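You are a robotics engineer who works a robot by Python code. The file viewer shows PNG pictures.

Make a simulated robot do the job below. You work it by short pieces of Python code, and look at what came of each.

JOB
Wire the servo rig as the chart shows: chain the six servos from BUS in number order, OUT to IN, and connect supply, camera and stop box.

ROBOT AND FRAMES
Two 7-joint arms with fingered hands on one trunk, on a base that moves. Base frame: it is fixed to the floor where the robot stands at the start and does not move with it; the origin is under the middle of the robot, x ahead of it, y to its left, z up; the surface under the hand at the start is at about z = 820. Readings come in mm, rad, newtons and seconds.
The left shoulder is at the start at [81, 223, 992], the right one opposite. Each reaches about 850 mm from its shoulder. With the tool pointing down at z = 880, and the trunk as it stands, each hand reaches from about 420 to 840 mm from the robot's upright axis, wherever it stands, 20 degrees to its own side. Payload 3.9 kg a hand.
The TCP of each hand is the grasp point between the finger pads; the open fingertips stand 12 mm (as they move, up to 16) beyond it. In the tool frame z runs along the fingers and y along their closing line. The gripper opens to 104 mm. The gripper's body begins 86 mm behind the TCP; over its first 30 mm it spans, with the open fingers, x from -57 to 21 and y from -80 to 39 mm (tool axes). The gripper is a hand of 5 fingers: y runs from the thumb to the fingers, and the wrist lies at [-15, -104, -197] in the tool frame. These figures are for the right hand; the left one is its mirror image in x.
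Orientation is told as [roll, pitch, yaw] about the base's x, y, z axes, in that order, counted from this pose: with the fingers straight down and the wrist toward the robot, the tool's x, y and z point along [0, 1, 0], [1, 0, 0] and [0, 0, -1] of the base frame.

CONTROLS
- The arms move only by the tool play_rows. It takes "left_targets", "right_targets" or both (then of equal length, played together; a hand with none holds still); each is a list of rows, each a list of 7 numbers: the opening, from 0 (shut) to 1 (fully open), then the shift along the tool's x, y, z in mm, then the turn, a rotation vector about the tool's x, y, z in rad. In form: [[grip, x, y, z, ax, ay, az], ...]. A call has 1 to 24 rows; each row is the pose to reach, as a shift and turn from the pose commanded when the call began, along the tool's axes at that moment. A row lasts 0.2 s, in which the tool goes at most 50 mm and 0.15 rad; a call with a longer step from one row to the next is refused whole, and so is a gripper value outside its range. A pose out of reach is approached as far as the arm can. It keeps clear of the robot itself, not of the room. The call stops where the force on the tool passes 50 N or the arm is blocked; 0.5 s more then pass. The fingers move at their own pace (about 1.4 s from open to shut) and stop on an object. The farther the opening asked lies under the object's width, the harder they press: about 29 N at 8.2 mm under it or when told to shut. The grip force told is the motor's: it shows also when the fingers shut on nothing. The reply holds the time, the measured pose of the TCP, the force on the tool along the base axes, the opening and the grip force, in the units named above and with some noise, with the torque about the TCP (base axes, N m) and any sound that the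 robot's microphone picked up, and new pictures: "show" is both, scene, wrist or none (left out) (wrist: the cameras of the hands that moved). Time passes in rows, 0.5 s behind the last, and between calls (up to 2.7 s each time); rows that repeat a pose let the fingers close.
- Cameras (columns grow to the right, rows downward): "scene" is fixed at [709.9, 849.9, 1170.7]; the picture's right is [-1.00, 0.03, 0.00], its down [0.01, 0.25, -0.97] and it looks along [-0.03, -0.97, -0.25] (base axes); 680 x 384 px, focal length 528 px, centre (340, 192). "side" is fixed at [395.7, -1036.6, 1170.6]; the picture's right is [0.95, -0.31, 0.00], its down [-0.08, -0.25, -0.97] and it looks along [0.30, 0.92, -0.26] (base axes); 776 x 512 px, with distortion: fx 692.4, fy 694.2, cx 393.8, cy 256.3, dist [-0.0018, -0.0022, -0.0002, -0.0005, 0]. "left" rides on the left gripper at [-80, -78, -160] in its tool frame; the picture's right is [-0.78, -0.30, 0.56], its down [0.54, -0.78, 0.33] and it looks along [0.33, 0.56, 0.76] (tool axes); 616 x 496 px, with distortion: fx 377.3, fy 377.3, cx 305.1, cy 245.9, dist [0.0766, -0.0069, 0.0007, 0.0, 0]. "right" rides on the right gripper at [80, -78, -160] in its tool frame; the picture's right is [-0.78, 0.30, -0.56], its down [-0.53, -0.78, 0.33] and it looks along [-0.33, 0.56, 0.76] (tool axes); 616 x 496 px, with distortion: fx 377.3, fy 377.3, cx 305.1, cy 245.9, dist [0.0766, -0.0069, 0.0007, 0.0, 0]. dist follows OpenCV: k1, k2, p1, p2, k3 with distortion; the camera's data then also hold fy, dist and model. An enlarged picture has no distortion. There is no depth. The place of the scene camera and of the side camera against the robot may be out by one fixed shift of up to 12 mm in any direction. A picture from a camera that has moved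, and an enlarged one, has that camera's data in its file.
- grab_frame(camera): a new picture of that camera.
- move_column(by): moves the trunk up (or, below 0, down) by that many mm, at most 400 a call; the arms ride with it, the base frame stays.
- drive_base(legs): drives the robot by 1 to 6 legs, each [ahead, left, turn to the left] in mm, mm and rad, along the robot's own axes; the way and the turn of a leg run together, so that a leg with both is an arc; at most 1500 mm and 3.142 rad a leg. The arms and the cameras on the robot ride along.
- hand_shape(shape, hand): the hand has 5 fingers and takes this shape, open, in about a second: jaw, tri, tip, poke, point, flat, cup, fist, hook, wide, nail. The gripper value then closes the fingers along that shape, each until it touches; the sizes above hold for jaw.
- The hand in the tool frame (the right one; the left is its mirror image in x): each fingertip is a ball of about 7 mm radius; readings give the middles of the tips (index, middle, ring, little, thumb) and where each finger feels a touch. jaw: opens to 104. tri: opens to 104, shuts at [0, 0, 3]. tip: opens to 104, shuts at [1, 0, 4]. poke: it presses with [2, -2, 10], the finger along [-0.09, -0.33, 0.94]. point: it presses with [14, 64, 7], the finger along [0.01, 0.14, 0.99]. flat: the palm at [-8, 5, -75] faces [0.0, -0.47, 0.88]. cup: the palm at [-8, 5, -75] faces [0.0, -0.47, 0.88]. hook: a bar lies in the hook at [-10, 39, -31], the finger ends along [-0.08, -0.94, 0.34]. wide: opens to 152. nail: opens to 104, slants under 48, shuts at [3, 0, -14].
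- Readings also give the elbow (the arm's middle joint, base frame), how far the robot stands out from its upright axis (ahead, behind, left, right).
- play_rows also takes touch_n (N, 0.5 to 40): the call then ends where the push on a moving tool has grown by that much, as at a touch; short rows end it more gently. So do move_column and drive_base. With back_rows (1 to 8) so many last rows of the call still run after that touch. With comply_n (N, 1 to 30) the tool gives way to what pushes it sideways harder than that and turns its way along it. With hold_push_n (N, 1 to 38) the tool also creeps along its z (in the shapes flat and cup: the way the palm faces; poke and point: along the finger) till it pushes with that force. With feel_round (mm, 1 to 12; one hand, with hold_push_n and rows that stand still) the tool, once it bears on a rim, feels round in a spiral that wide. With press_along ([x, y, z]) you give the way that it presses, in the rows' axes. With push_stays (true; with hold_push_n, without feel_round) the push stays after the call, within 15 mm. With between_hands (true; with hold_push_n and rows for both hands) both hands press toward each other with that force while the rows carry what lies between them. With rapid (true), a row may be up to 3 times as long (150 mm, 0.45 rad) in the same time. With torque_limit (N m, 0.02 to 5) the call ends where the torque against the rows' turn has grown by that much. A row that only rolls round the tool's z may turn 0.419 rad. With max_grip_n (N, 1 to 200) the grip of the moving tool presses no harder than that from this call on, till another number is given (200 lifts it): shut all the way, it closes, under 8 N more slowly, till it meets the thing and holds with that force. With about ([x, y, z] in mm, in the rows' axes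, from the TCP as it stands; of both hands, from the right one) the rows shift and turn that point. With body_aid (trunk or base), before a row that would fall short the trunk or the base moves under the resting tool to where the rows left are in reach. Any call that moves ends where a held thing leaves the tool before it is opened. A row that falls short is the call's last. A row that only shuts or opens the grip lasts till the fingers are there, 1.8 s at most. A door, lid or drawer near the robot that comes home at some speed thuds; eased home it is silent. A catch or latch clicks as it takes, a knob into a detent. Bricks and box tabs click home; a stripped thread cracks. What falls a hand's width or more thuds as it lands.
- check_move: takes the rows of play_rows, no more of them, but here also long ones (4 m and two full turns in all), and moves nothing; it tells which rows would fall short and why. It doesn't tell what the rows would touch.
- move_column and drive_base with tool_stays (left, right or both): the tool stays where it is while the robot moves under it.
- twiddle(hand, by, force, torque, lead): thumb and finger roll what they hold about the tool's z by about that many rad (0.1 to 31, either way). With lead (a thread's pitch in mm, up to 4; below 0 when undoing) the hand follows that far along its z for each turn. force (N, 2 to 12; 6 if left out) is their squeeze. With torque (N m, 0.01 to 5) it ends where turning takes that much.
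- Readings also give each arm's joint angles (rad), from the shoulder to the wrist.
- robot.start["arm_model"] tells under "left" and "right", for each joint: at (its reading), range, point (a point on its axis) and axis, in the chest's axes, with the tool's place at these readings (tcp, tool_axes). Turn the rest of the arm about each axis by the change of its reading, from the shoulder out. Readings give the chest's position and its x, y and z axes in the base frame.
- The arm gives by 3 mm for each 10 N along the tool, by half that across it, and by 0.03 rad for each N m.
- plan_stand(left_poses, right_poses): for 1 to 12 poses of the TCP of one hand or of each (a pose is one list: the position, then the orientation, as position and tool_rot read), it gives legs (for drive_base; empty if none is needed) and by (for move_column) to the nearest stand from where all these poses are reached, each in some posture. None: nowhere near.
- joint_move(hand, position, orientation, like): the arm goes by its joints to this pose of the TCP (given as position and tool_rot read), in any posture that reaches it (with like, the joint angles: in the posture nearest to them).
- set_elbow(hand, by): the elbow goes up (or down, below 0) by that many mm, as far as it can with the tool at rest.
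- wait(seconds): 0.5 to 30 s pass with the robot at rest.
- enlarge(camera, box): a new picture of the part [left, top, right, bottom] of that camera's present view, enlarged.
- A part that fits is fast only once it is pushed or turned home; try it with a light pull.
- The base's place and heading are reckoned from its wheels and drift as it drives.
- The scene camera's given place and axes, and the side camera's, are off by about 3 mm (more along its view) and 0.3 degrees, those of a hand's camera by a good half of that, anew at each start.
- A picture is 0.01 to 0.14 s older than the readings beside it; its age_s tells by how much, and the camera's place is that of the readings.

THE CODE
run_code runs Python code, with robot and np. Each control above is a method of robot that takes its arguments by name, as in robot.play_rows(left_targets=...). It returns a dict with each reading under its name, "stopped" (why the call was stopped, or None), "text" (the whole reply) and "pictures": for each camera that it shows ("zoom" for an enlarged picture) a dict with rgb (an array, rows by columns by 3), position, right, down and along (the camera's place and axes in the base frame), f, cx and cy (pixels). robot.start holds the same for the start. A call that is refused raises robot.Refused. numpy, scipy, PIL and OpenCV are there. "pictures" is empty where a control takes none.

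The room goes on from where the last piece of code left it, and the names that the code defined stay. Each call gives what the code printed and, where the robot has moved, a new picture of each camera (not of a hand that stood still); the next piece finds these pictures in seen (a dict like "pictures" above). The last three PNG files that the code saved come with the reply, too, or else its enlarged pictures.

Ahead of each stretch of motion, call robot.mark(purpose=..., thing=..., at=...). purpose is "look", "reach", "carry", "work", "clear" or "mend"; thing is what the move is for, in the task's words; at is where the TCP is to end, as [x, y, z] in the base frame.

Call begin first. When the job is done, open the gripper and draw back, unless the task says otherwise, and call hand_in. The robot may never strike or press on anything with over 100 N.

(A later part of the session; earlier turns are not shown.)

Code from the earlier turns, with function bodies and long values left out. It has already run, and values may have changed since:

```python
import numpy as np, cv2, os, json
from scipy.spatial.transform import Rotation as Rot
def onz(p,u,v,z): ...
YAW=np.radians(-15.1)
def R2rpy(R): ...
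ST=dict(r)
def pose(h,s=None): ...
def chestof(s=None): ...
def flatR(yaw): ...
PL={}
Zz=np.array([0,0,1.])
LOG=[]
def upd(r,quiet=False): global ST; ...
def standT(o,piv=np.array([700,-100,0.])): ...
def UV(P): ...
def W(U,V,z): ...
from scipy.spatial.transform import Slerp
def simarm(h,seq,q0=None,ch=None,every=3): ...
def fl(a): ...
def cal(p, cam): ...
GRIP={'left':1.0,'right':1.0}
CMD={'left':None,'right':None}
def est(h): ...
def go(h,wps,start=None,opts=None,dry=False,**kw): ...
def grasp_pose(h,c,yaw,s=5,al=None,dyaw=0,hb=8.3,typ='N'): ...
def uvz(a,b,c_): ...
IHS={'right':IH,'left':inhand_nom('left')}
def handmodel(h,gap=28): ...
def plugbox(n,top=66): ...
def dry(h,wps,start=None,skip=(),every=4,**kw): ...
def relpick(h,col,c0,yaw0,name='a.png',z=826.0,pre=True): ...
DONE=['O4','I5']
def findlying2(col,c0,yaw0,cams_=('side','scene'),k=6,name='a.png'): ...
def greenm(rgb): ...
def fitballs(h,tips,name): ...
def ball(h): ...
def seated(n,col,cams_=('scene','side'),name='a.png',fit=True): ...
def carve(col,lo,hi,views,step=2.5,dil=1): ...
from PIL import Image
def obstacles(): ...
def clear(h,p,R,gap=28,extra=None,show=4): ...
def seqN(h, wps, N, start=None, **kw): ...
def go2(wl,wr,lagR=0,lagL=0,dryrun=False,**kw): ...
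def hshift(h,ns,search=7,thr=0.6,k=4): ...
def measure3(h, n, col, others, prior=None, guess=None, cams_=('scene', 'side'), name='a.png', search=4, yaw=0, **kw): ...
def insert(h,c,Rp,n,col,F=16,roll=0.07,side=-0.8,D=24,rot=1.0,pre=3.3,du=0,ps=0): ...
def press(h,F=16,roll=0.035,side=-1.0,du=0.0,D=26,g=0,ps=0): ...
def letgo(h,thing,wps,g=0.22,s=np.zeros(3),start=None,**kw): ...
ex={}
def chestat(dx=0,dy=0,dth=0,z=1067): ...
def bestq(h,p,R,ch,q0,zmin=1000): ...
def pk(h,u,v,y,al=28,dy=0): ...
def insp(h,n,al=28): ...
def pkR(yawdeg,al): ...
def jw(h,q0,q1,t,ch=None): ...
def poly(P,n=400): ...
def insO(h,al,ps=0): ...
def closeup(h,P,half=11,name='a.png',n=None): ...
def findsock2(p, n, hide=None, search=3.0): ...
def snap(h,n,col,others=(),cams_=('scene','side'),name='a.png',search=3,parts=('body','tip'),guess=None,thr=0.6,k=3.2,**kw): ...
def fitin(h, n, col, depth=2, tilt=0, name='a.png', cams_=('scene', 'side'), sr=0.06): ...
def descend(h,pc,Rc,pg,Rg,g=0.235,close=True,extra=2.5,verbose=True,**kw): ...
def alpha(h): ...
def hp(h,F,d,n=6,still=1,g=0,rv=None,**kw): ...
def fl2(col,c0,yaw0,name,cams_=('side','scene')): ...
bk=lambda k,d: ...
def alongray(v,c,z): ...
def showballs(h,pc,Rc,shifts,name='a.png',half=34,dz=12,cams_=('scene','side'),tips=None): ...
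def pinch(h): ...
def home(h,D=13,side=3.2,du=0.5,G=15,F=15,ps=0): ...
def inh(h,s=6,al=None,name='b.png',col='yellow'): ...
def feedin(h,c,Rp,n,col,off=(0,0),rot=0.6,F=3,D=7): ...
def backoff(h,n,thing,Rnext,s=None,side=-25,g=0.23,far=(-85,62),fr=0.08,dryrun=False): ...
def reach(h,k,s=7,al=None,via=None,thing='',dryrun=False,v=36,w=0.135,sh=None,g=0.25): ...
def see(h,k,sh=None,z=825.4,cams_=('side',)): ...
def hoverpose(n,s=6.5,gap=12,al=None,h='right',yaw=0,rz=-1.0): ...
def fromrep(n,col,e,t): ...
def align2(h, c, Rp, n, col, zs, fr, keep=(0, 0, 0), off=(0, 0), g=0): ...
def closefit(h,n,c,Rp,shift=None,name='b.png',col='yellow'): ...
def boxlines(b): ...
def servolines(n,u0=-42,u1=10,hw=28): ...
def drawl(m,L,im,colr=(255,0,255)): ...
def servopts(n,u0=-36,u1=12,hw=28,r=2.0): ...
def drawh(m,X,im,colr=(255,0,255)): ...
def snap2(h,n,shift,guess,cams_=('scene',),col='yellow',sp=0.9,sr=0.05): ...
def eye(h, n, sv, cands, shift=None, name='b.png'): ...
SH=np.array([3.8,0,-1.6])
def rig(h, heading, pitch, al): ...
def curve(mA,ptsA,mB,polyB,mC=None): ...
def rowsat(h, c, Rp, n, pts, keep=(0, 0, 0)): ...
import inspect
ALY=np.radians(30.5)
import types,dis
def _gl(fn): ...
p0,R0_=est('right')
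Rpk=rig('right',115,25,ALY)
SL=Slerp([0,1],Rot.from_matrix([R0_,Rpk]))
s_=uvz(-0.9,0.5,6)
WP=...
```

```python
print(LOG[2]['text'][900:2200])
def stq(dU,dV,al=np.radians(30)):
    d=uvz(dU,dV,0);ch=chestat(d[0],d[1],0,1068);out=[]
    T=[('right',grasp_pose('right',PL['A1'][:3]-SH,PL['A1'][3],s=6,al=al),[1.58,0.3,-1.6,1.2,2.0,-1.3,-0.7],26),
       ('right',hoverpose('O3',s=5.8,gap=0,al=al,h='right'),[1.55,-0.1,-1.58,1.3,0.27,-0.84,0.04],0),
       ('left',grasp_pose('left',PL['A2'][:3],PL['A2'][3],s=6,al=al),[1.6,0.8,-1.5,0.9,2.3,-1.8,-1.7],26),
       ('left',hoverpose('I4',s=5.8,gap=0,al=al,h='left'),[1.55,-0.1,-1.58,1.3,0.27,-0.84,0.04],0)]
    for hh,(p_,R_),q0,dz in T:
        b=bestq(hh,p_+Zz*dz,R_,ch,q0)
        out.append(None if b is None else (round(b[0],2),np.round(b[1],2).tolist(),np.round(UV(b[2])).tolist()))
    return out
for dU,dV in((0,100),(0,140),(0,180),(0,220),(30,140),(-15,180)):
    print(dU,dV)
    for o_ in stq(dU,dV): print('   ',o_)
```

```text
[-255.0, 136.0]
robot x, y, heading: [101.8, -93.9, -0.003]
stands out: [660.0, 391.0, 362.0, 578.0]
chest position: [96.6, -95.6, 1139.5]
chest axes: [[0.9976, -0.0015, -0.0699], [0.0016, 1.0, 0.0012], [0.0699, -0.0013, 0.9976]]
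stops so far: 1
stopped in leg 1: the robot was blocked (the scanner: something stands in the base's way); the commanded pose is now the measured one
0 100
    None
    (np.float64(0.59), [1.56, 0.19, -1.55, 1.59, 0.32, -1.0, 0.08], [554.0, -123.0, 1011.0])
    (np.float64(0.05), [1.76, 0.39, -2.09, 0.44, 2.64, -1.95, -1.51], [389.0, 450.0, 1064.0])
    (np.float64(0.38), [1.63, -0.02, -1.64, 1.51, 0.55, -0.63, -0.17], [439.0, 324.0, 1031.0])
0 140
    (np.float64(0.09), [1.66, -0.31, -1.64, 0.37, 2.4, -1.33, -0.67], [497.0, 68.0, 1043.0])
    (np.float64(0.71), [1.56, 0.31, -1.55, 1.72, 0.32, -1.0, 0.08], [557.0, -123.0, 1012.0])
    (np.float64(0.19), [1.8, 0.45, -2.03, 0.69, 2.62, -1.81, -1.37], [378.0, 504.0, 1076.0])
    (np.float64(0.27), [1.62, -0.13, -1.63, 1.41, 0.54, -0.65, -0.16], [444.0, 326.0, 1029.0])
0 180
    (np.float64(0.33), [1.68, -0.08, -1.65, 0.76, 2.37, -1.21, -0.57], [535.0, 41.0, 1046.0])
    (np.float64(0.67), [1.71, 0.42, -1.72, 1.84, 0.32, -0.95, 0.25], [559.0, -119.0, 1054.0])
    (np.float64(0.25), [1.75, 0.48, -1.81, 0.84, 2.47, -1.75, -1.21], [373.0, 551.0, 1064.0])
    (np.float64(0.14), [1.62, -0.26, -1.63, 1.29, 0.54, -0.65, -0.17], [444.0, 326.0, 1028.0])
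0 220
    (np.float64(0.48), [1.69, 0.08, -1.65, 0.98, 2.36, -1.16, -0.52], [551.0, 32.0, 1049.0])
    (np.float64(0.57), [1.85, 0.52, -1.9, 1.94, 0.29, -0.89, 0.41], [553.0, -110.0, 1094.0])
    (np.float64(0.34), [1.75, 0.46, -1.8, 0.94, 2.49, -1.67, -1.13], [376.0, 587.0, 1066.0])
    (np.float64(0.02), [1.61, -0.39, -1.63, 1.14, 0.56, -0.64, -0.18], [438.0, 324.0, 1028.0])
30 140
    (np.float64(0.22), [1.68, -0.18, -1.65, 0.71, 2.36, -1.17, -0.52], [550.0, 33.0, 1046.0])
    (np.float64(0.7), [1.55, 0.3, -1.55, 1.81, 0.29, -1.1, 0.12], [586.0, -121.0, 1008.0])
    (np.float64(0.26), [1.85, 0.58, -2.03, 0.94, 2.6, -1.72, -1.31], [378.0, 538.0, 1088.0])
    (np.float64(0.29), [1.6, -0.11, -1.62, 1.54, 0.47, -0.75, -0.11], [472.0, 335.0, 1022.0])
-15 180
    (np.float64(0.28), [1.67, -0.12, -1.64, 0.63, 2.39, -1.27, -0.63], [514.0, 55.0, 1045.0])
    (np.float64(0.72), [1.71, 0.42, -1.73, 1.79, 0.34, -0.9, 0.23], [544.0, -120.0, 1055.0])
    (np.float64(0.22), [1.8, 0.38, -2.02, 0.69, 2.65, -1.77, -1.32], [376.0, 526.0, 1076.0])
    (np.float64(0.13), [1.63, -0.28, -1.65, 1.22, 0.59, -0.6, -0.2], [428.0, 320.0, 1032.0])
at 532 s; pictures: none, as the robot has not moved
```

```python
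h='right'
pg,Rg=grasp_pose(h,PL['A1'][:3]-SH,PL['A1'][3],s=6,al=ALY)
p0,R0_=est(h);SL=Slerp([0,1],Rot.from_matrix([R0_,Rg]));s_=uvz(-0.9,0.5,6)
WP=[(p0+s_+uvz(-15,0,9),R0_,0.24),(p0+s_+uvz(-52,-4,32),R0_,0.25),(p0+s_+uvz(-92,-35,52),SL(0.2).as_matrix(),0.25),(W(585,245,940),SL(0.62).as_matrix(),0.25),(pg+uvz(0,-165,92),SL(0.97).as_matrix(),0.25)]
GRIP[h]=0.23;seq=dry(h,WP,start=(p0+s_,R0_),v=28,w=0.135,every=2);GRIP[h]=0.0
SR=handmodel('right',26);SLf=handmodel('left',28);pl,Rl=est('left');XL=pl+SLf[:,:3]@Rl.T
print([round((np.linalg.norm((q_[0]+SR[:,:3]@q_[1].T)[:,None]-XL[None],axis=2)-SR[:,3][:,None]-SLf[:,3][None]).min()) for q_ in seq])
```

```text
16 rows; every row is in reach
0 [761. 121. 895.] [ 1.61 -0.22 -1.62  1.05  0.39 -0.83  0.06] m 0.18 el [ 467. -224. 1029.] err 0.0 0.0
2 [722. 128. 919.] [ 1.65 -0.19 -1.6   1.22  0.41 -0.97  0.1 ] m 0.21 el [ 470. -231. 1042.] err 0.0 0.0
4 [681. 115. 937.] [ 1.7  -0.12 -1.48  1.35  0.69 -1.07  0.03] m 0.28 el [ 476. -254. 1059.] err 0.0 0.0
6 [658. 103. 942.] [ 1.7  -0.08 -1.37  1.34  0.98 -1.12 -0.06] m 0.32 el [ 478. -268. 1062.] err 0.0 0.0
8 [642.  93. 941.] [ 1.68 -0.06 -1.27  1.26  1.23 -1.18 -0.15] m 0.34 el [ 479. -274. 1057.] err 0.0 0.0
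10 [629.  84. 938.] [ 1.64 -0.07 -1.18  1.13  1.44 -1.26 -0.24] m 0.33 el [ 478. -273. 1047.] err 0.0 0.0
12 [619.  78. 932.] [ 1.6  -0.1  -1.1   0.95  1.61 -1.36 -0.32] m 0.3 el [ 476. -262. 1036.] err 0.0 0.0
14 [612.  74. 925.] [ 1.58 -0.15 -1.04  0.75  1.74 -1.45 -0.39] m 0.25 el [ 473. -247. 1030.] err 0.0 0.0
15 [611.  73. 924.] [ 1.58 -0.17 -1.03  0.72  1.76 -1.47 -0.4 ] m 0.24 el [ 472. -243. 1029.] err 0.0 0.0
clear [('servo3', 18.8, 0, [1, -19, 5]), ('plugI1', 31.8, 0, [0, -30, -16]), ('servo1', 39.1, 0, [0, -27, -11]), ('plate', 52.8, 0, [1, -19, 5]), ('plugO1', 57.1, 0, [0, -38, -32]), ('table', 63.2, 0, [85, -86, -171])]
[134, 120, 103, 94, 95, 101, 108, 116, 123, 129, 134, 138, 142, 145, 147, 148]
at 532 s; pictures: scene, side
```

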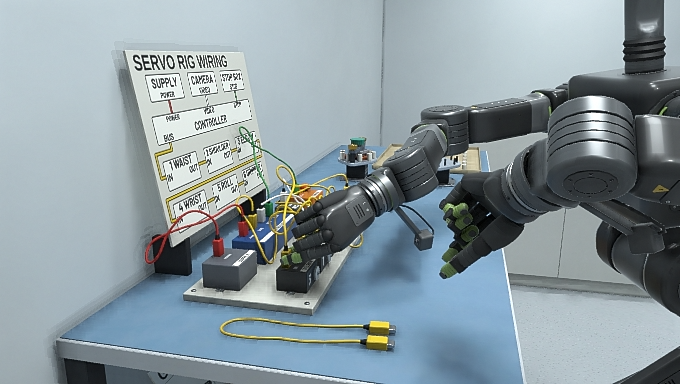

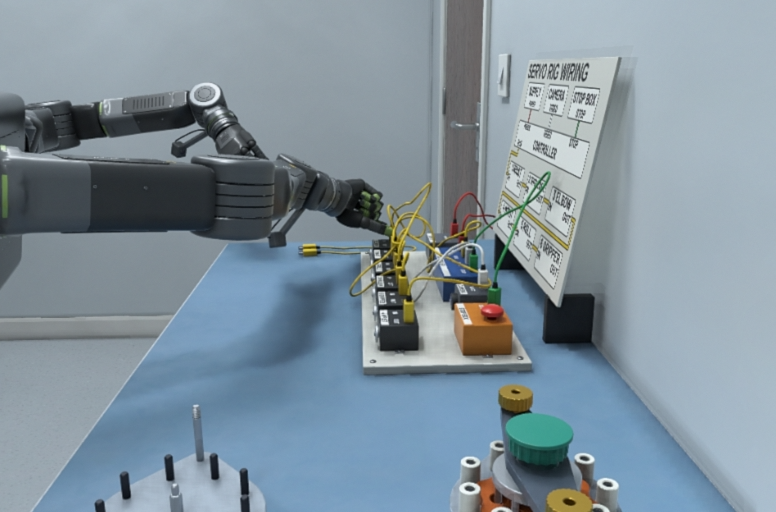

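```python
GRIP[h]=0.23
r=letgo(h,'yellow plug in servo 3 IN',WP,g=0.23,s=s_,start=(p0,R0_),v=28,w=0.135);DONE.append('I3');ex.update(plugbox('I3'))
a_=robot.enlarge(camera='scene',box=[215,150,395,300])['pictures']['zoom']['rgb'];Image.fromarray(a_).save('a.png')
a_=robot.enlarge(camera='side',box=[330,160,510,310])['pictures']['zoom']['rgb'];Image.fromarray(a_).save('b.png')
```

```text
t 536.9 pos [611.5, 70.2, 919.8] rot [0.486, 0.01, 1.387] F [-0.1, -0.4, -0.6] T [0.0, 0.02, 0.01] w 25.9 gf 0.1
  q [1.703, -0.105, -1.415, 0.745, 2.152, -1.319, -0.436] elbow [482.7, -262.6, 1059.1] tips [0.1, 19.6, 3.8] [0.2, -21.2, 3.9]
  > right joints allow a turn about the tool's z of: [1.571, -0.175]
at 537 s; pictures: scene, right, side, a.png, b.png
```

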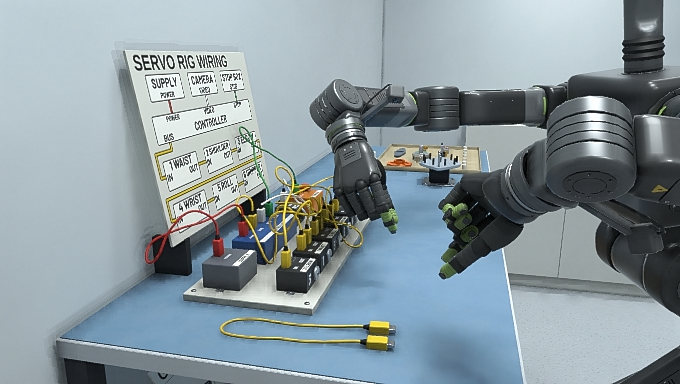

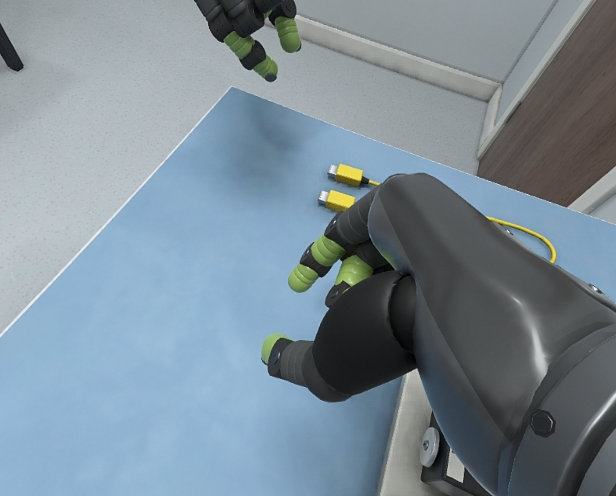

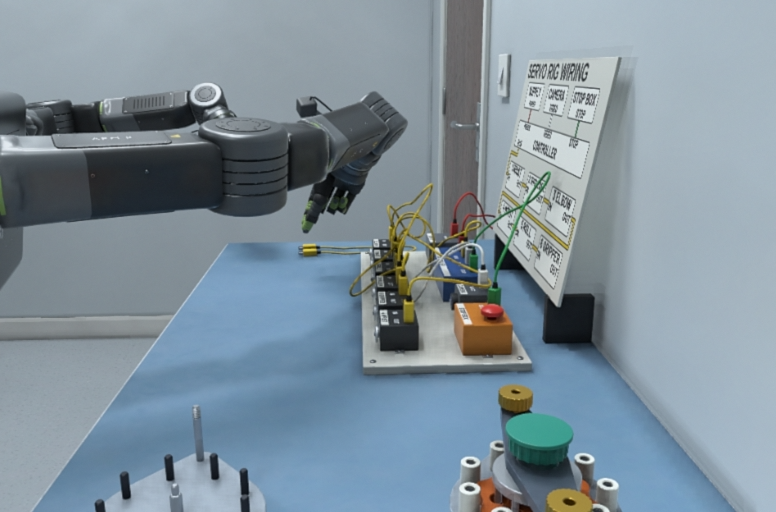

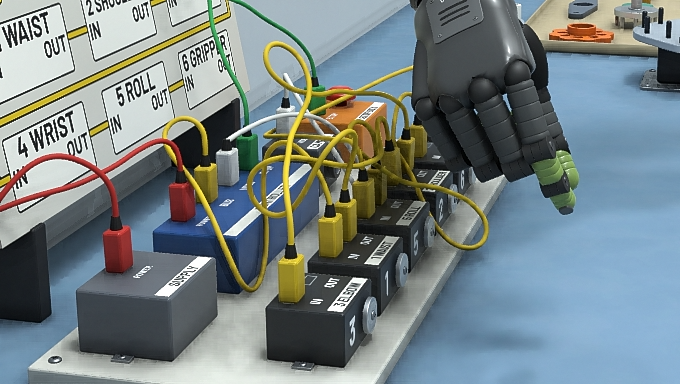

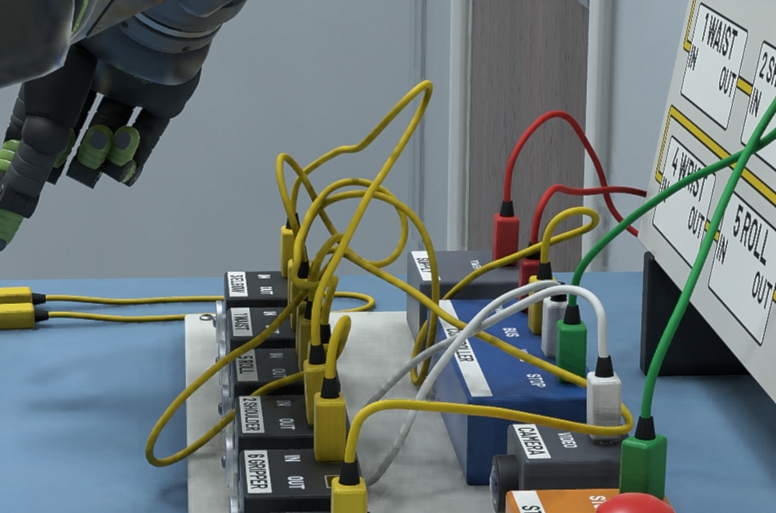

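```python
v_=cal(robot.grab_frame(camera='right')['pictures']['right'],'right')
for uv_ in((18,68),(0,30),(300,18),(495,100)):
    P_=onz(v_,*uv_,0) if len(inspect.signature(onz).parameters)==4 else onz(v_,uv_,0);print(uv_,np.round(P_),np.round(UV(P_)))
for uv_ in((232,88),(0,337)):
    P_=onz(v_,*uv_,817.7) if len(inspect.signature(onz).parameters)==4 else onz(v_,uv_,817.7);print(uv_,np.round(UV(P_)))
Image.fromarray(robot.grab_frame(camera='left')['pictures']['left']['rgb']).save('a.png')
Image.fromarray(robot.enlarge(camera='right',box=[0,0,240,200])['pictures']['zoom']['rgb']).save('b.png')
print(ST['stands out'])
```

```text
(18, 68) [-604. 1345.    0.] [-934. 1142.    0.]
(0, 30) [-780. 1561.    0.] [-1160.  1304.     0.]
(300, 18) [ 453. 2207.    0.] [-138. 2249.    0.]
(495, 100) [1499. 1781.    0.] [ 984. 2110.    0.]
(232, 88) [388. 500. 818.]
(0, 337) [387. 171. 818.]
[653.0, 419.0, 610.0, 280.0]
at 537 s; pictures: a.png, b.png
```

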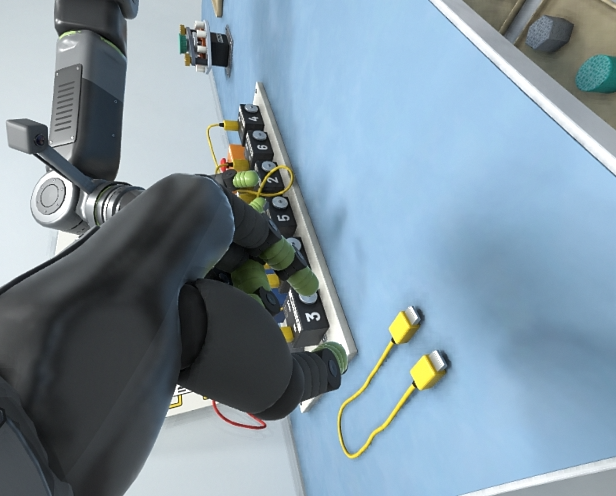

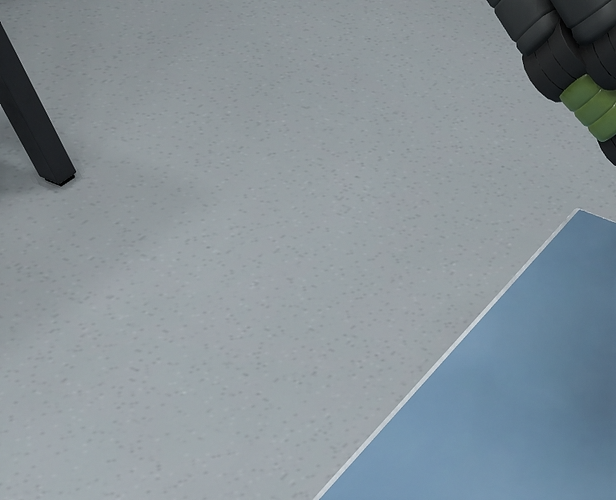

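```python
v_=cal(robot.grab_frame(camera='left')['pictures']['left'],'left');print(UV(v_['position']))
for uv_ in((548,35),(600,75),(470,5),(615,140),(520,10)):
    print(uv_,[np.round(UV(onz(v_,*uv_,z_))).tolist() for z_ in(817,750,600,300,150,0)])
Image.fromarray(robot.enlarge(camera='left',box=[400,0,616,180])['pictures']['zoom']['rgb']).save('a.png')
Image.fromarray(robot.enlarge(camera='scene',box=[440,184,680,384])['pictures']['zoom']['rgb']).save('b.png')
```

```text
[ 314.9  495.7 1002.8]
(548, 35) [[365.0, 334.0, 817.0], [384.0, 276.0, 750.0], [424.0, 146.0, 600.0], [506.0, -115.0, 300.0], [546.0, -246.0, 150.0], [587.0, -376.0, 0.0]]
(600, 75) [[366.0, 371.0, 817.0], [384.0, 326.0, 750.0], [425.0, 226.0, 600.0], [507.0, 25.0, 300.0], [548.0, -75.0, 150.0], [589.0, -176.0, -0.0]]
(470, 5) [[376.0, 270.0, 817.0], [399.0, 189.0, 750.0], [448.0, 7.0, 600.0], [548.0, -357.0, 300.0], [597.0, -539.0, 150.0], [647.0, -721.0, 0.0]]
(615, 140) [[380.0, 398.0, 817.0], [403.0, 363.0, 750.0], [456.0, 284.0, 600.0], [560.0, 126.0, 300.0], [613.0, 47.0, 150.0], [665.0, -32.0, 0.0]]
(520, 10) [[364.0, 309.0, 817.0], [382.0, 241.0, 750.0], [422.0, 90.0, 600.0], [502.0, -212.0, 300.0], [542.0, -362.0, 150.0], [581.0, -514.0, -0.0]]
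at 537 s; pictures: a.png, b.png
```

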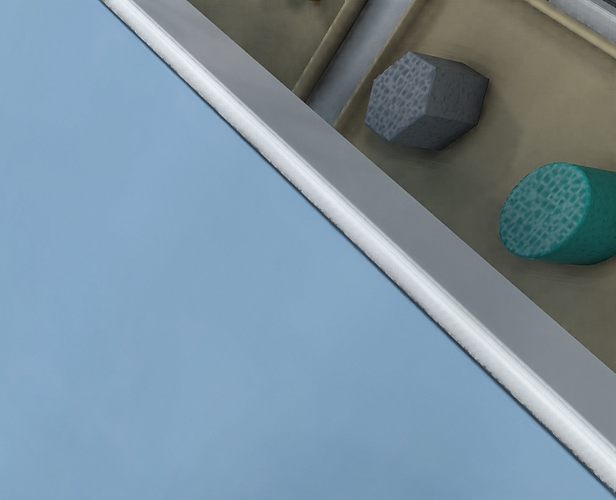

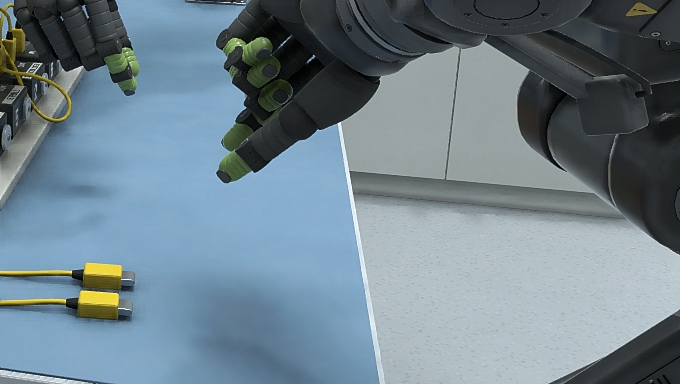

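```python
d_=flatR(0.003)@uvz(-6,168,0);pg,Rg=grasp_pose(h,PL['A1'][:3]-SH,PL['A1'][3],s=6,al=ALY)
robot.mark(purpose='reach',thing='yellow plug for servo 3 OUT',at=fl(pg))
r=upd(robot.drive_base(legs=[[float(d_[0]),float(d_[1]),0.0]]));CMD['right']=None;CMD['left']=None
print(r['robot x, y, heading'],r['stopped'],UV(pose('right')[0]),UV(pose('left')[0]),r['chest position'],r['right_force'],r['left_force'])
if not r['stopped']:
    p0,R0_=est(h);dry(h,[(pg+uvz(0,0,55),Rg,0.24),(pg+uvz(0,0,26),Rg,0.24),(pg,Rg,0.23)],v=30,w=0.13,every=1)
```

```text
[139.1, 71.9, 0.0] None [567.8 395.7 919.9] [472.4 583.9 935.6] [156.7, 72.9, 1071.2] [-0.1, 0.2, 0.6] [0.1, 0.6, 0.0]
5 rows; every row is in reach
0 [651. 234. 911.] [ 1.68 -0.11 -1.41  0.71  2.15 -1.33 -0.47] m 0.29 el [ 517.  -92. 1058.] err 0.0 0.0
1 [653. 233. 891.] [ 1.64 -0.13 -1.41  0.66  2.16 -1.34 -0.51] m 0.27 el [ 516.  -88. 1045.] err 0.0 0.0
2 [653. 232. 862.] [ 1.59 -0.14 -1.43  0.63  2.15 -1.32 -0.56] m 0.26 el [ 513.  -84. 1030.] err 0.0 0.0
3 [653. 232. 841.] [ 1.56 -0.15 -1.43  0.61  2.15 -1.31 -0.59] m 0.25 el [ 511.  -81. 1019.] err 0.0 0.0
4 [653. 232. 832.] [ 1.55 -0.15 -1.44  0.59  2.14 -1.3  -0.61] m 0.25 el [ 510.  -80. 1015.] err 0.0 0.0
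clear [('table', 18.9, 4, [-28, 24, -32]), ('plate', 30.1, 4, [-42, -10, -41]), ('plugI3', 35.0, 4, [-38, -68, -126]), ('servo3', 36.5, 4, [-29, -52, -115]), ('plugI1', 58.1, 4, [-15, -104, -197]), ('plugO1', 74.5, 4, [-15, -104, -197])]
at 539 s; pictures: scene, right, left, side
```

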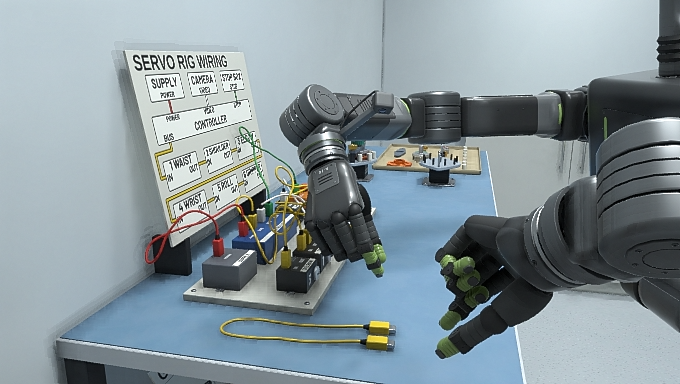

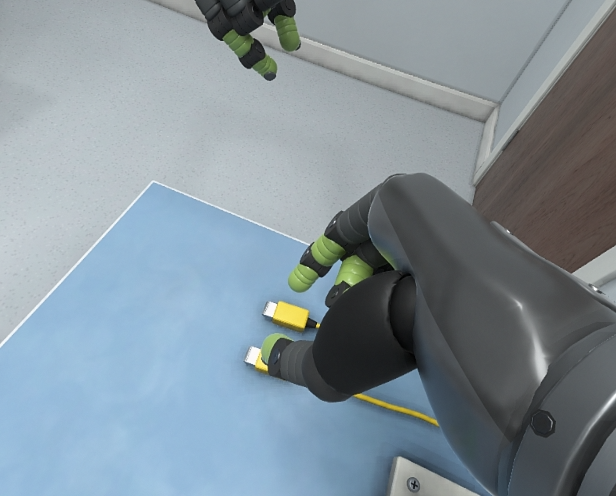

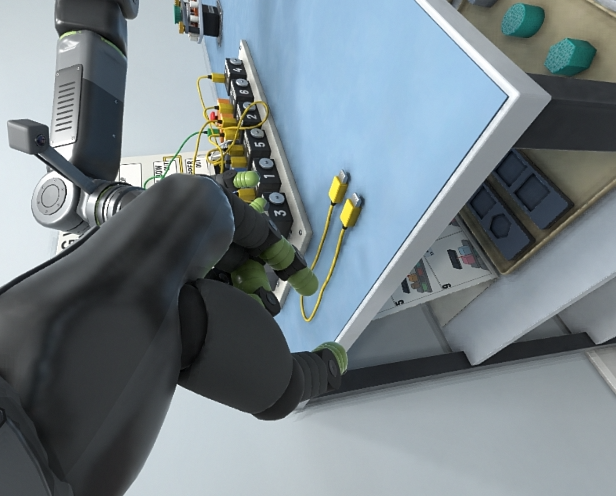

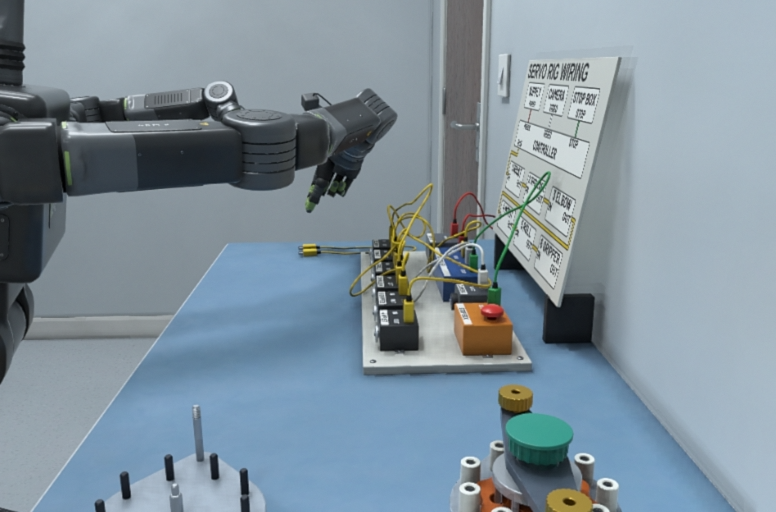

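```python
r=go(h,[(pg+uvz(0,0,55),Rg,0.24),(pg+uvz(0,0,26),Rg,0.235)],v=30,w=0.13)
c2,yw2,pc,Rc=see('right','A1',cams_=('scene','side'))
```

```text
t 540.5 pos [652.4, 232.6, 858.6] rot [0.531, 0.0, 1.397] F [-0.7, 0.3, 0.2] T [-0.01, -0.03, 0.0] w 25.5 gf 0.1
  q [1.585, -0.134, -1.403, 0.646, 2.122, -1.319, -0.548] elbow [513.9, -89.1, 1023.5] tips [0.1, 19.6, 3.8] [0.3, -20.3, 3.0]
  > right joints allow a turn about the tool's z of: [1.745, -0.175]
plug [645.67 234.33 823.37] [562.3 394.4 823.4] yaw 170.8 (0.05, [128])
shift [ 1.99  0.29 -1.47] yaw diff 0.8980677589776063
at 541 s; pictures: scene, right, side, a.png, b.png
```

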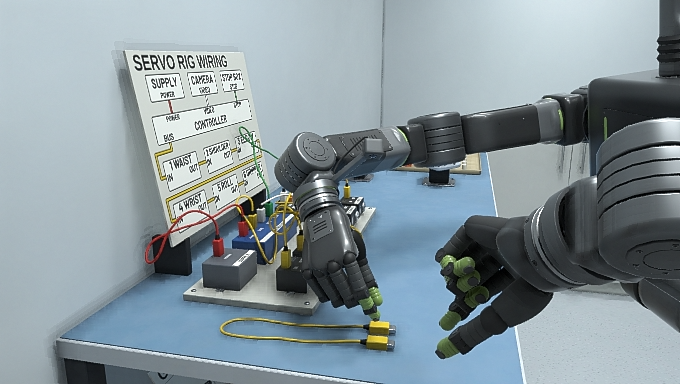

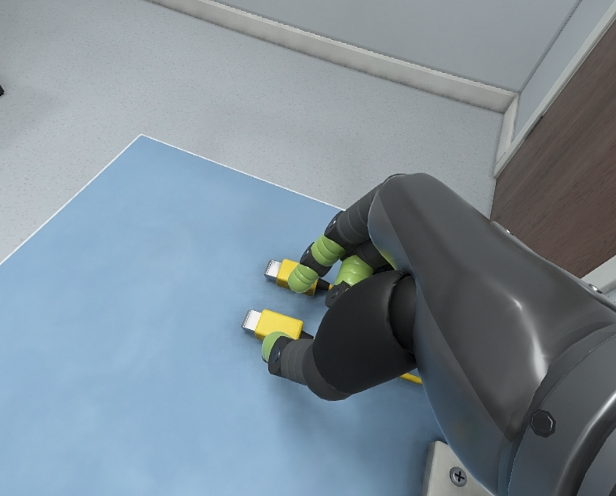

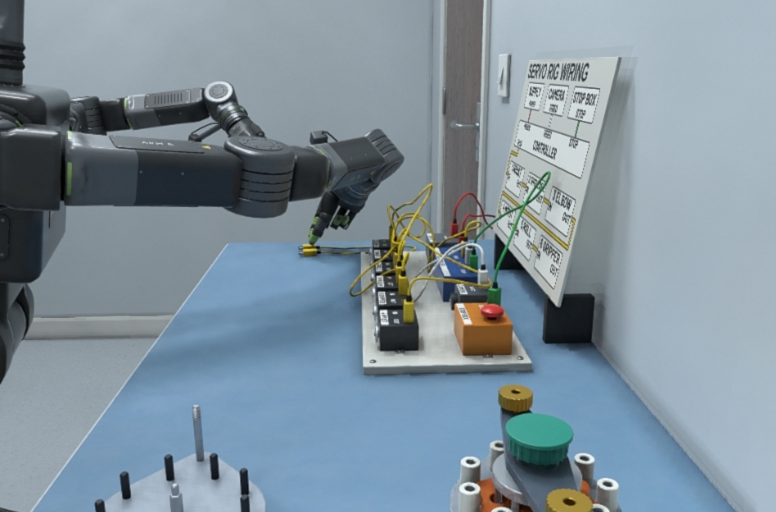

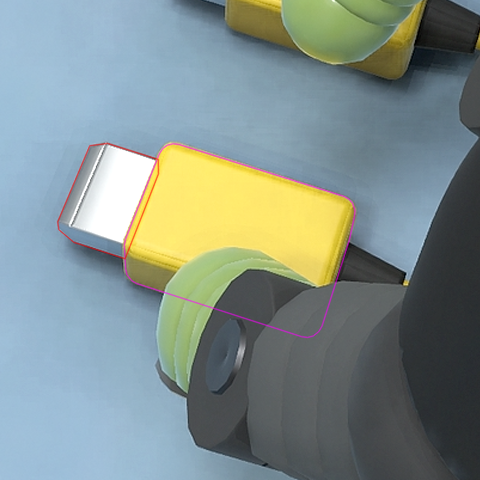

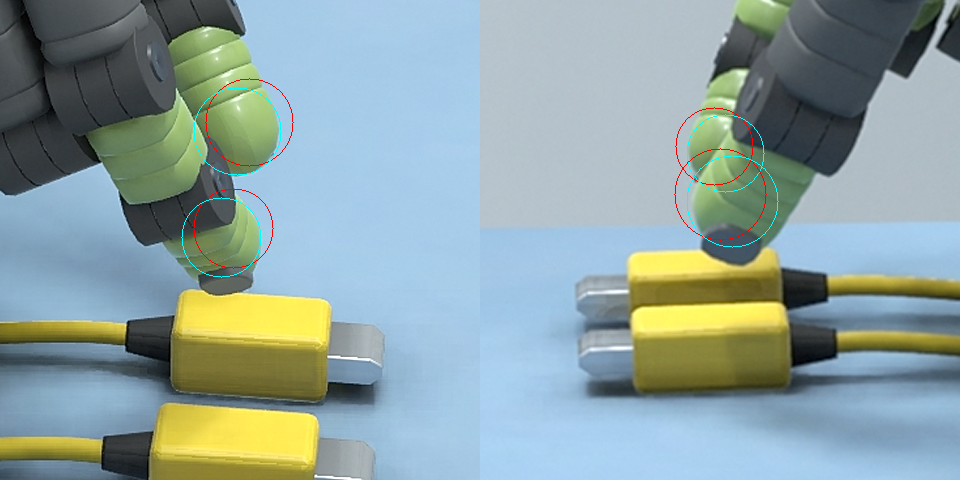

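```python
pg2,Rg2=grasp_pose(h,c2,yw2,s=6.3,al=ALY)
r=descend(h,pc,Rc,pg2,Rg2,g=0.215,max_grip_n=12)
inh(h,s=6,al=ALY)
a_=robot.enlarge(camera='scene',box=[200,200,420,370])['pictures']['zoom']['rgb'];Image.fromarray(a_).save('a.png')
```

```text
t 544.5 pos [656.1, 232.9, 832.5] rot [0.532, 0.003, 1.407] F [1.0, -0.7, -0.7] T [0.03, -0.06, 0.03] w 15.3 gf 5.9
  q [1.545, -0.176, -1.395, 0.557, 2.101, -1.33, -0.618] elbow [506.8, -76.3, 1016.1] tips [1.1, 14.4, 3.1] [-0.7, -13.9, 3.8]
  > right_touch: [[-0.3, 9.2, 2.6], -, -, -, [0.2, -7.5, 3.1]]
  > right joints allow a turn about the tool's z of: [1.745, 0.0]
  > a touch in row 9; it went on from row 12
in hand [ 3.94  0.37 11.6 ] [-0.59 -2.85  3.24] (0.08, [105])
pinch s,w,n 6.3 0.1 2.3 alpha 42.8
at 544 s; pictures: scene, right, side, b.png, a.png
```

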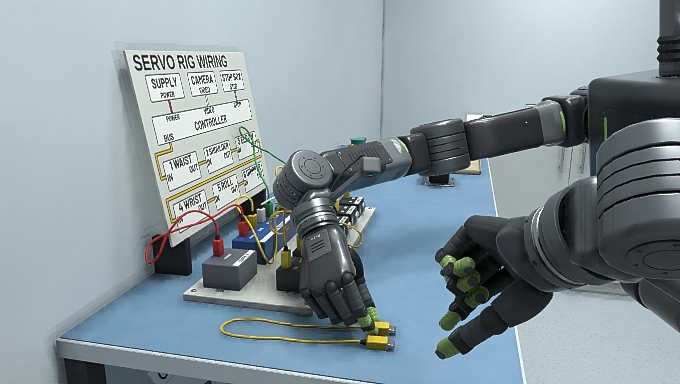

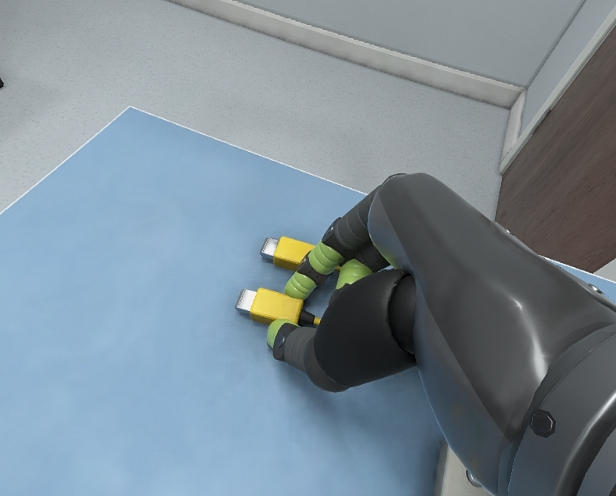

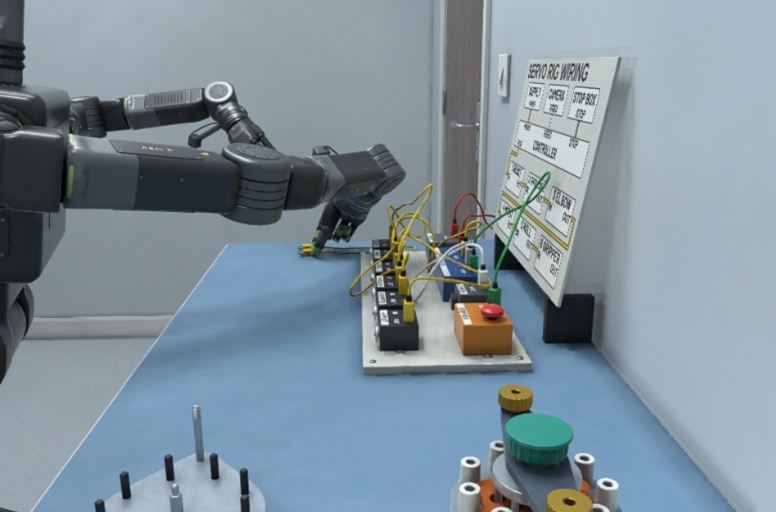

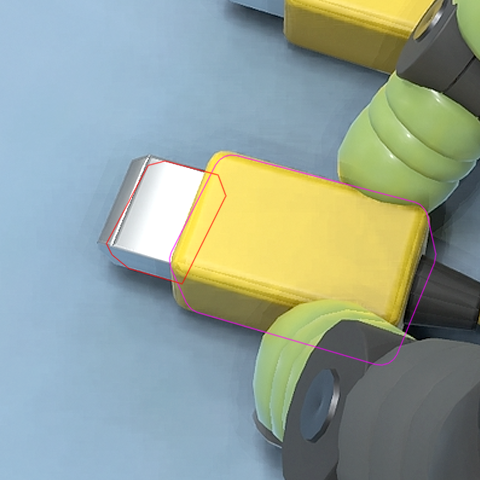

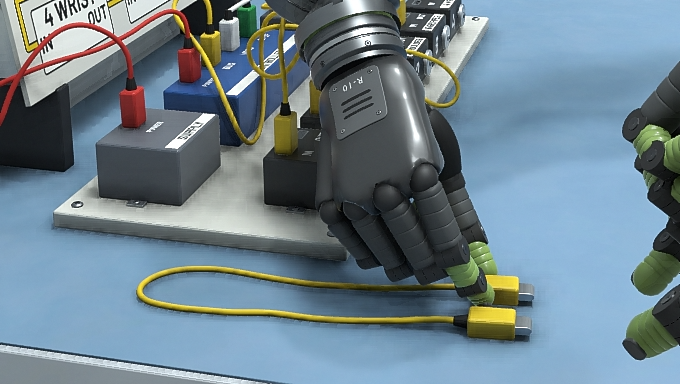

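```python
inh(h,s=8,al=ALY)
p0,R0_=est(h);AI=np.radians(29.8)
pi_,Ri=hoverpose('O3',s=6.3,gap=14,al=AI,h=h);pi_=pi_+uvz(1.5,-1,0);print(UV(pi_),R2rpy(Ri))
WA=[(p0+uvz(1,-1,26),R0_,0),(W(582,372,905),rig(h,184,22,ALY),0),(W(620,325,935),rig(h,181,62,ALY),0),(pi_+uvz(-42,2,14),Ri,0),(pi_,Ri,0)]
seq=dry(h,WA,v=30,w=0.13,every=2)
```

```text
in hand [ 3.83  0.41 11.59] [-1.12 -2.58  2.31] (0.05, [102])
pinch s,w,n 6.2 0.2 2.4 alpha 42.6
[710.6 285.2 912.2] [-1.05 -0.02  1.31]
17 rows; every row is in reach
0 [656. 233. 841.] [ 1.56 -0.18 -1.39  0.55  2.11 -1.34 -0.62] m 0.22 el [ 509.  -71. 1019.] err 0.0 0.0
2 [657. 222. 877.] [ 1.63 -0.04 -1.42  0.86  2.04 -1.23 -0.47] m 0.36 el [ 519. -117. 1041.] err 0.0 0.0
4 [660. 206. 903.] [ 1.73  0.1  -1.49  1.18  1.88 -1.07 -0.32] m 0.5 el [ 522. -161. 1073.] err 0.0 0.0
6 [668. 187. 916.] [ 1.83  0.19 -1.58  1.41  1.68 -0.95 -0.17] m 0.59 el [ 517. -190. 1104.] err 0.0 0.0
8 [676. 168. 927.] [ 1.93  0.25 -1.68  1.6   1.41 -0.87  0.02] m 0.65 el [ 510. -210. 1132.] err 0.0 0.0
10 [688. 147. 932.] [ 1.98  0.29 -1.76  1.76  1.07 -0.86  0.23] m 0.69 el [ 503. -224. 1146.] err 0.0 0.0
12 [705. 123. 930.] [ 1.96  0.33 -1.83  1.87  0.69 -0.93  0.38] m 0.64 el [ 502. -236. 1138.] err 0.0 0.0
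14 [735.  99. 921.] [ 1.89  0.37 -1.88  1.89  0.37 -0.96  0.43] m 0.63 el [ 503. -249. 1115.] err 0.0 0.0
16 [760.  90. 912.] [ 1.87  0.38 -1.9   1.8   0.35 -0.88  0.41] m 0.67 el [ 503. -251. 1108.] err 0.0 0.0
clear [('plugI3', 8.4, 16, [1, 15, 2]), ('plugI1', 13.5, 16, [1, -17, 0]), ('table', 28.0, 0, [-28, 24, -32]), ('plate', 34.3, 0, [-42, -10, -41]), ('servo3', 36.2, 16, [1, -14, 5]), ('plugO1', 38.2, 16, [0, -25, -16])]
at 544 s; pictures: scene, side, b.png
```

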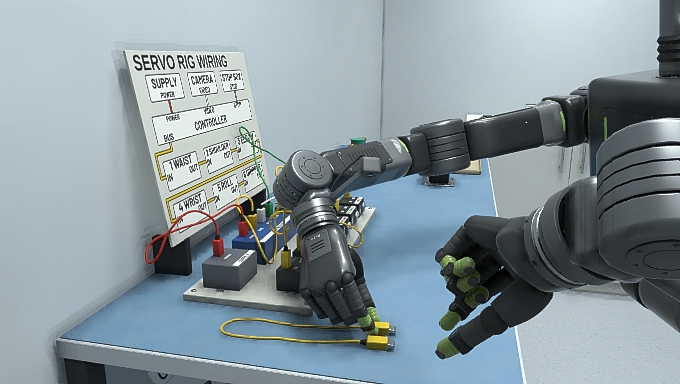

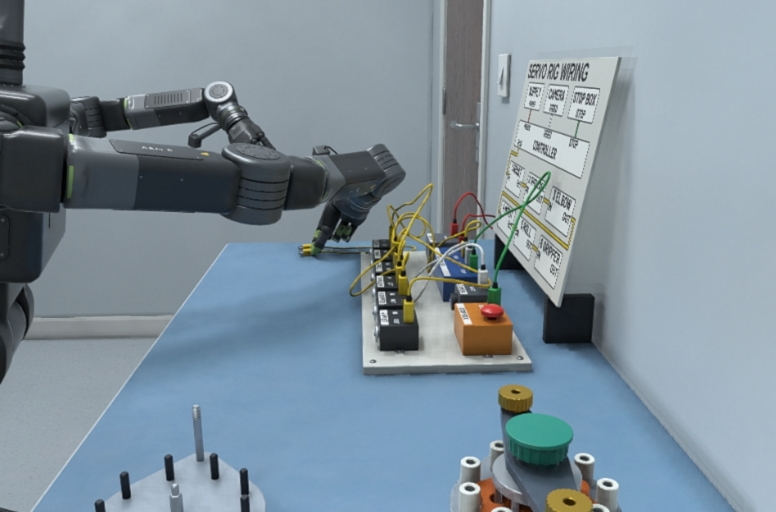

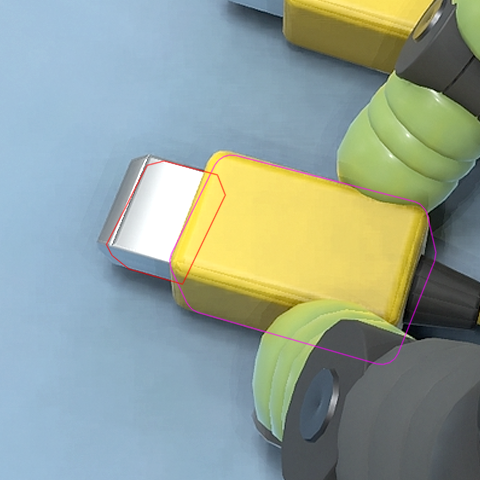

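```python
c3,yw3,(pc,Rc)=relpick(h,'yellow',c2,yw2,z=c2[2]-1.5)
IHS[h]=(Rc.T@(c3-pc),Rc.T@flatR(yw3));print(IHS[h][0]);pinch(h)
pi_,Ri=hoverpose('O3',s=7,gap=14,al=AI,h=h);pi_=pi_+uvz(1.5,-1,0)
WA=[(p0+uvz(1,-1,26),R0_,0),(W(582,372,905),rig(h,184,22,ALY),0),(W(620,325,935),rig(h,181,62,ALY),0),(pi_+uvz(-42,2,14),Ri,0),(pi_,Ri,0)]
robot.mark(purpose='carry',thing='yellow plug to servo 3 OUT',at=fl(pi_))
r=go(h,WA,v=30,w=0.13)
inh(h,s=7,al=AI)
c,Rp,ih,va=snap(h,'O3','yellow',[],thr=0.55,cams_=('scene',),sp=1.0,sr=0.03,search=4)
```

```text
plug [645.91 235.24 824.17] [562.3 395.4 824.2] yaw 173.0 (0.04, [117])
[ 3.73  0.79 12.61]
pinch s,w,n 6.0 1.0 4.6 alpha 30.4
t 548.5 pos [758.8, 87.5, 912.9] rot [-1.046, -0.019, 1.311] F [0.8, -0.3, -0.3] T [0.03, -0.03, -0.02] w 16.4 gf 5.5
  q [1.88, 0.377, -1.904, 1.81, 0.361, -0.881, 0.417] elbow [504.1, -255.1, 1109.3] tips [1.1, 14.4, 3.1] [1.3, -13.2, 3.4]
  > right_touch: [[1.7, 8.3, 2.8], -, -, -, [1.4, -6.6, 2.9]]
  > right joints allow a turn about the tool's z of: [2.793, -2.269]
in hand [ 4.5   0.7  12.72] [ 5.63 13.63  0.38] (0.04, [119])
pinch s,w,n 6.3 1.4 4.7 alpha 26.3
anchor {'O3': (0.74, [0.2, -0.5, 0.8])} shift [ 0.88  1.4  -1.98] fit (0.08, [115, 84])
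tip - socket (u,v,z) [-2.45 -5.4  14.34] tilt about (u,v,z) deg [-1.1   2.08 -1.31]
in hand [ 4.92  0.23 11.73] [ 2.22 12.   -0.87] pinch s,n 6.4 3.5
at 548 s; pictures: scene, right, side, b.png, a.png
```

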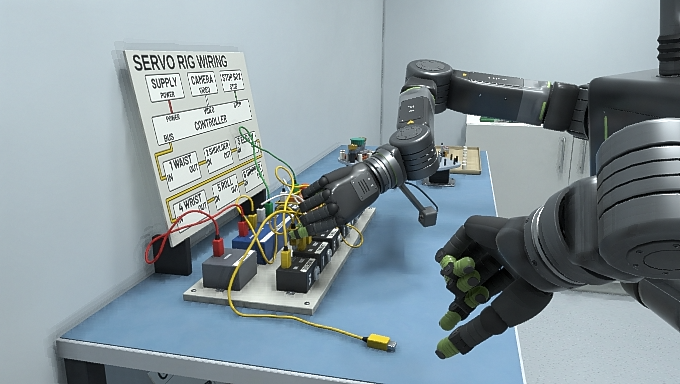

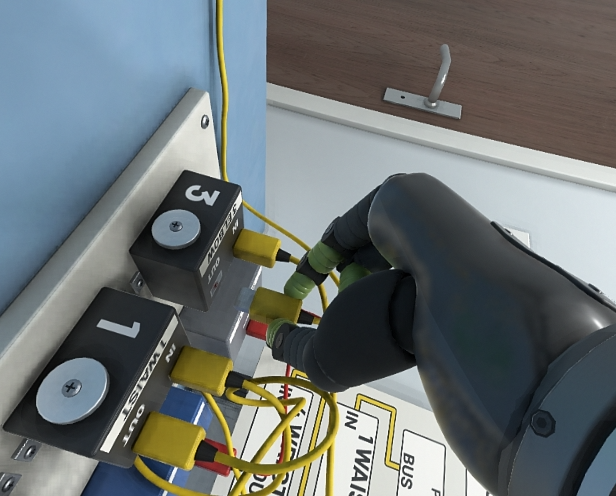

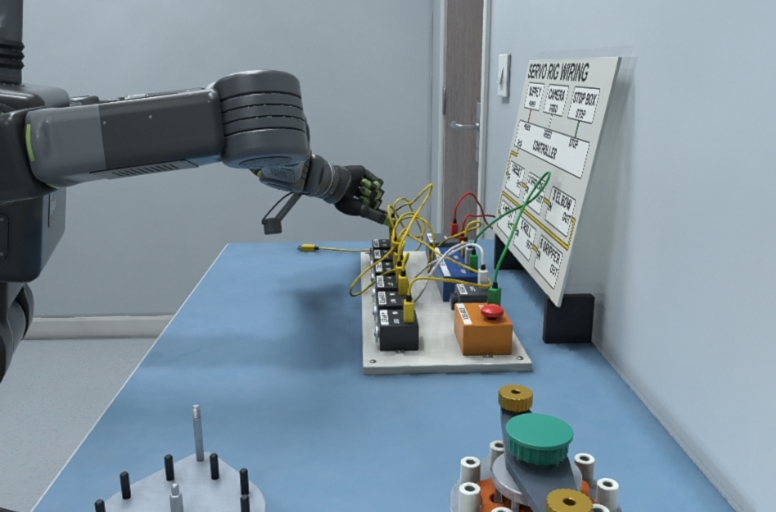

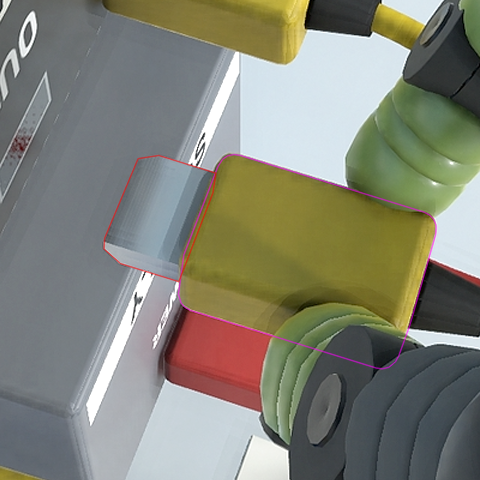

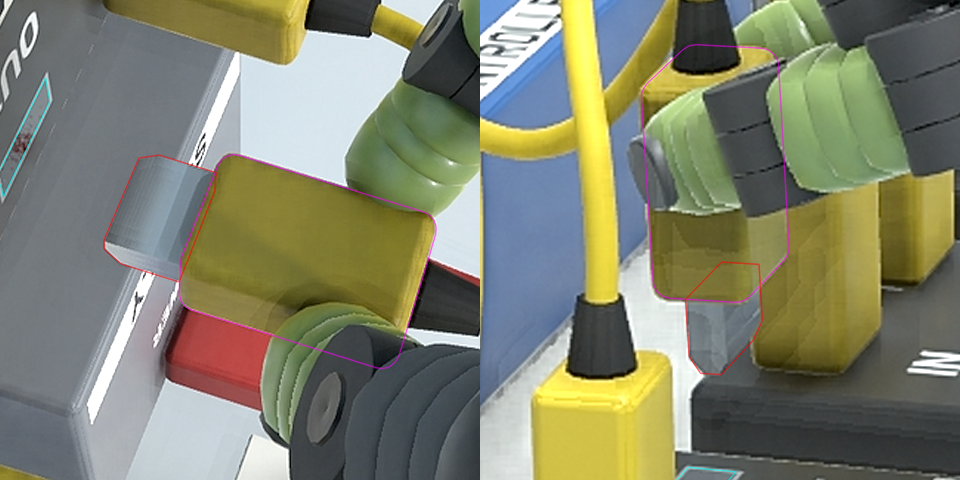

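```python
a_=robot.enlarge(camera='scene',box=[235,160,345,270])['pictures']['zoom']['rgb'];Image.fromarray(a_).save('a.png')
a_=robot.enlarge(camera='side',box=[360,175,470,265])['pictures']['zoom']['rgb'];Image.fromarray(a_).save('b.png')
a_=robot.enlarge(camera='left',box=[130,80,400,350])['pictures']['zoom']['rgb'];Image.fromarray(a_).save('c.png')
```

```text
at 548 s; pictures: a.png, b.png, c.png
```

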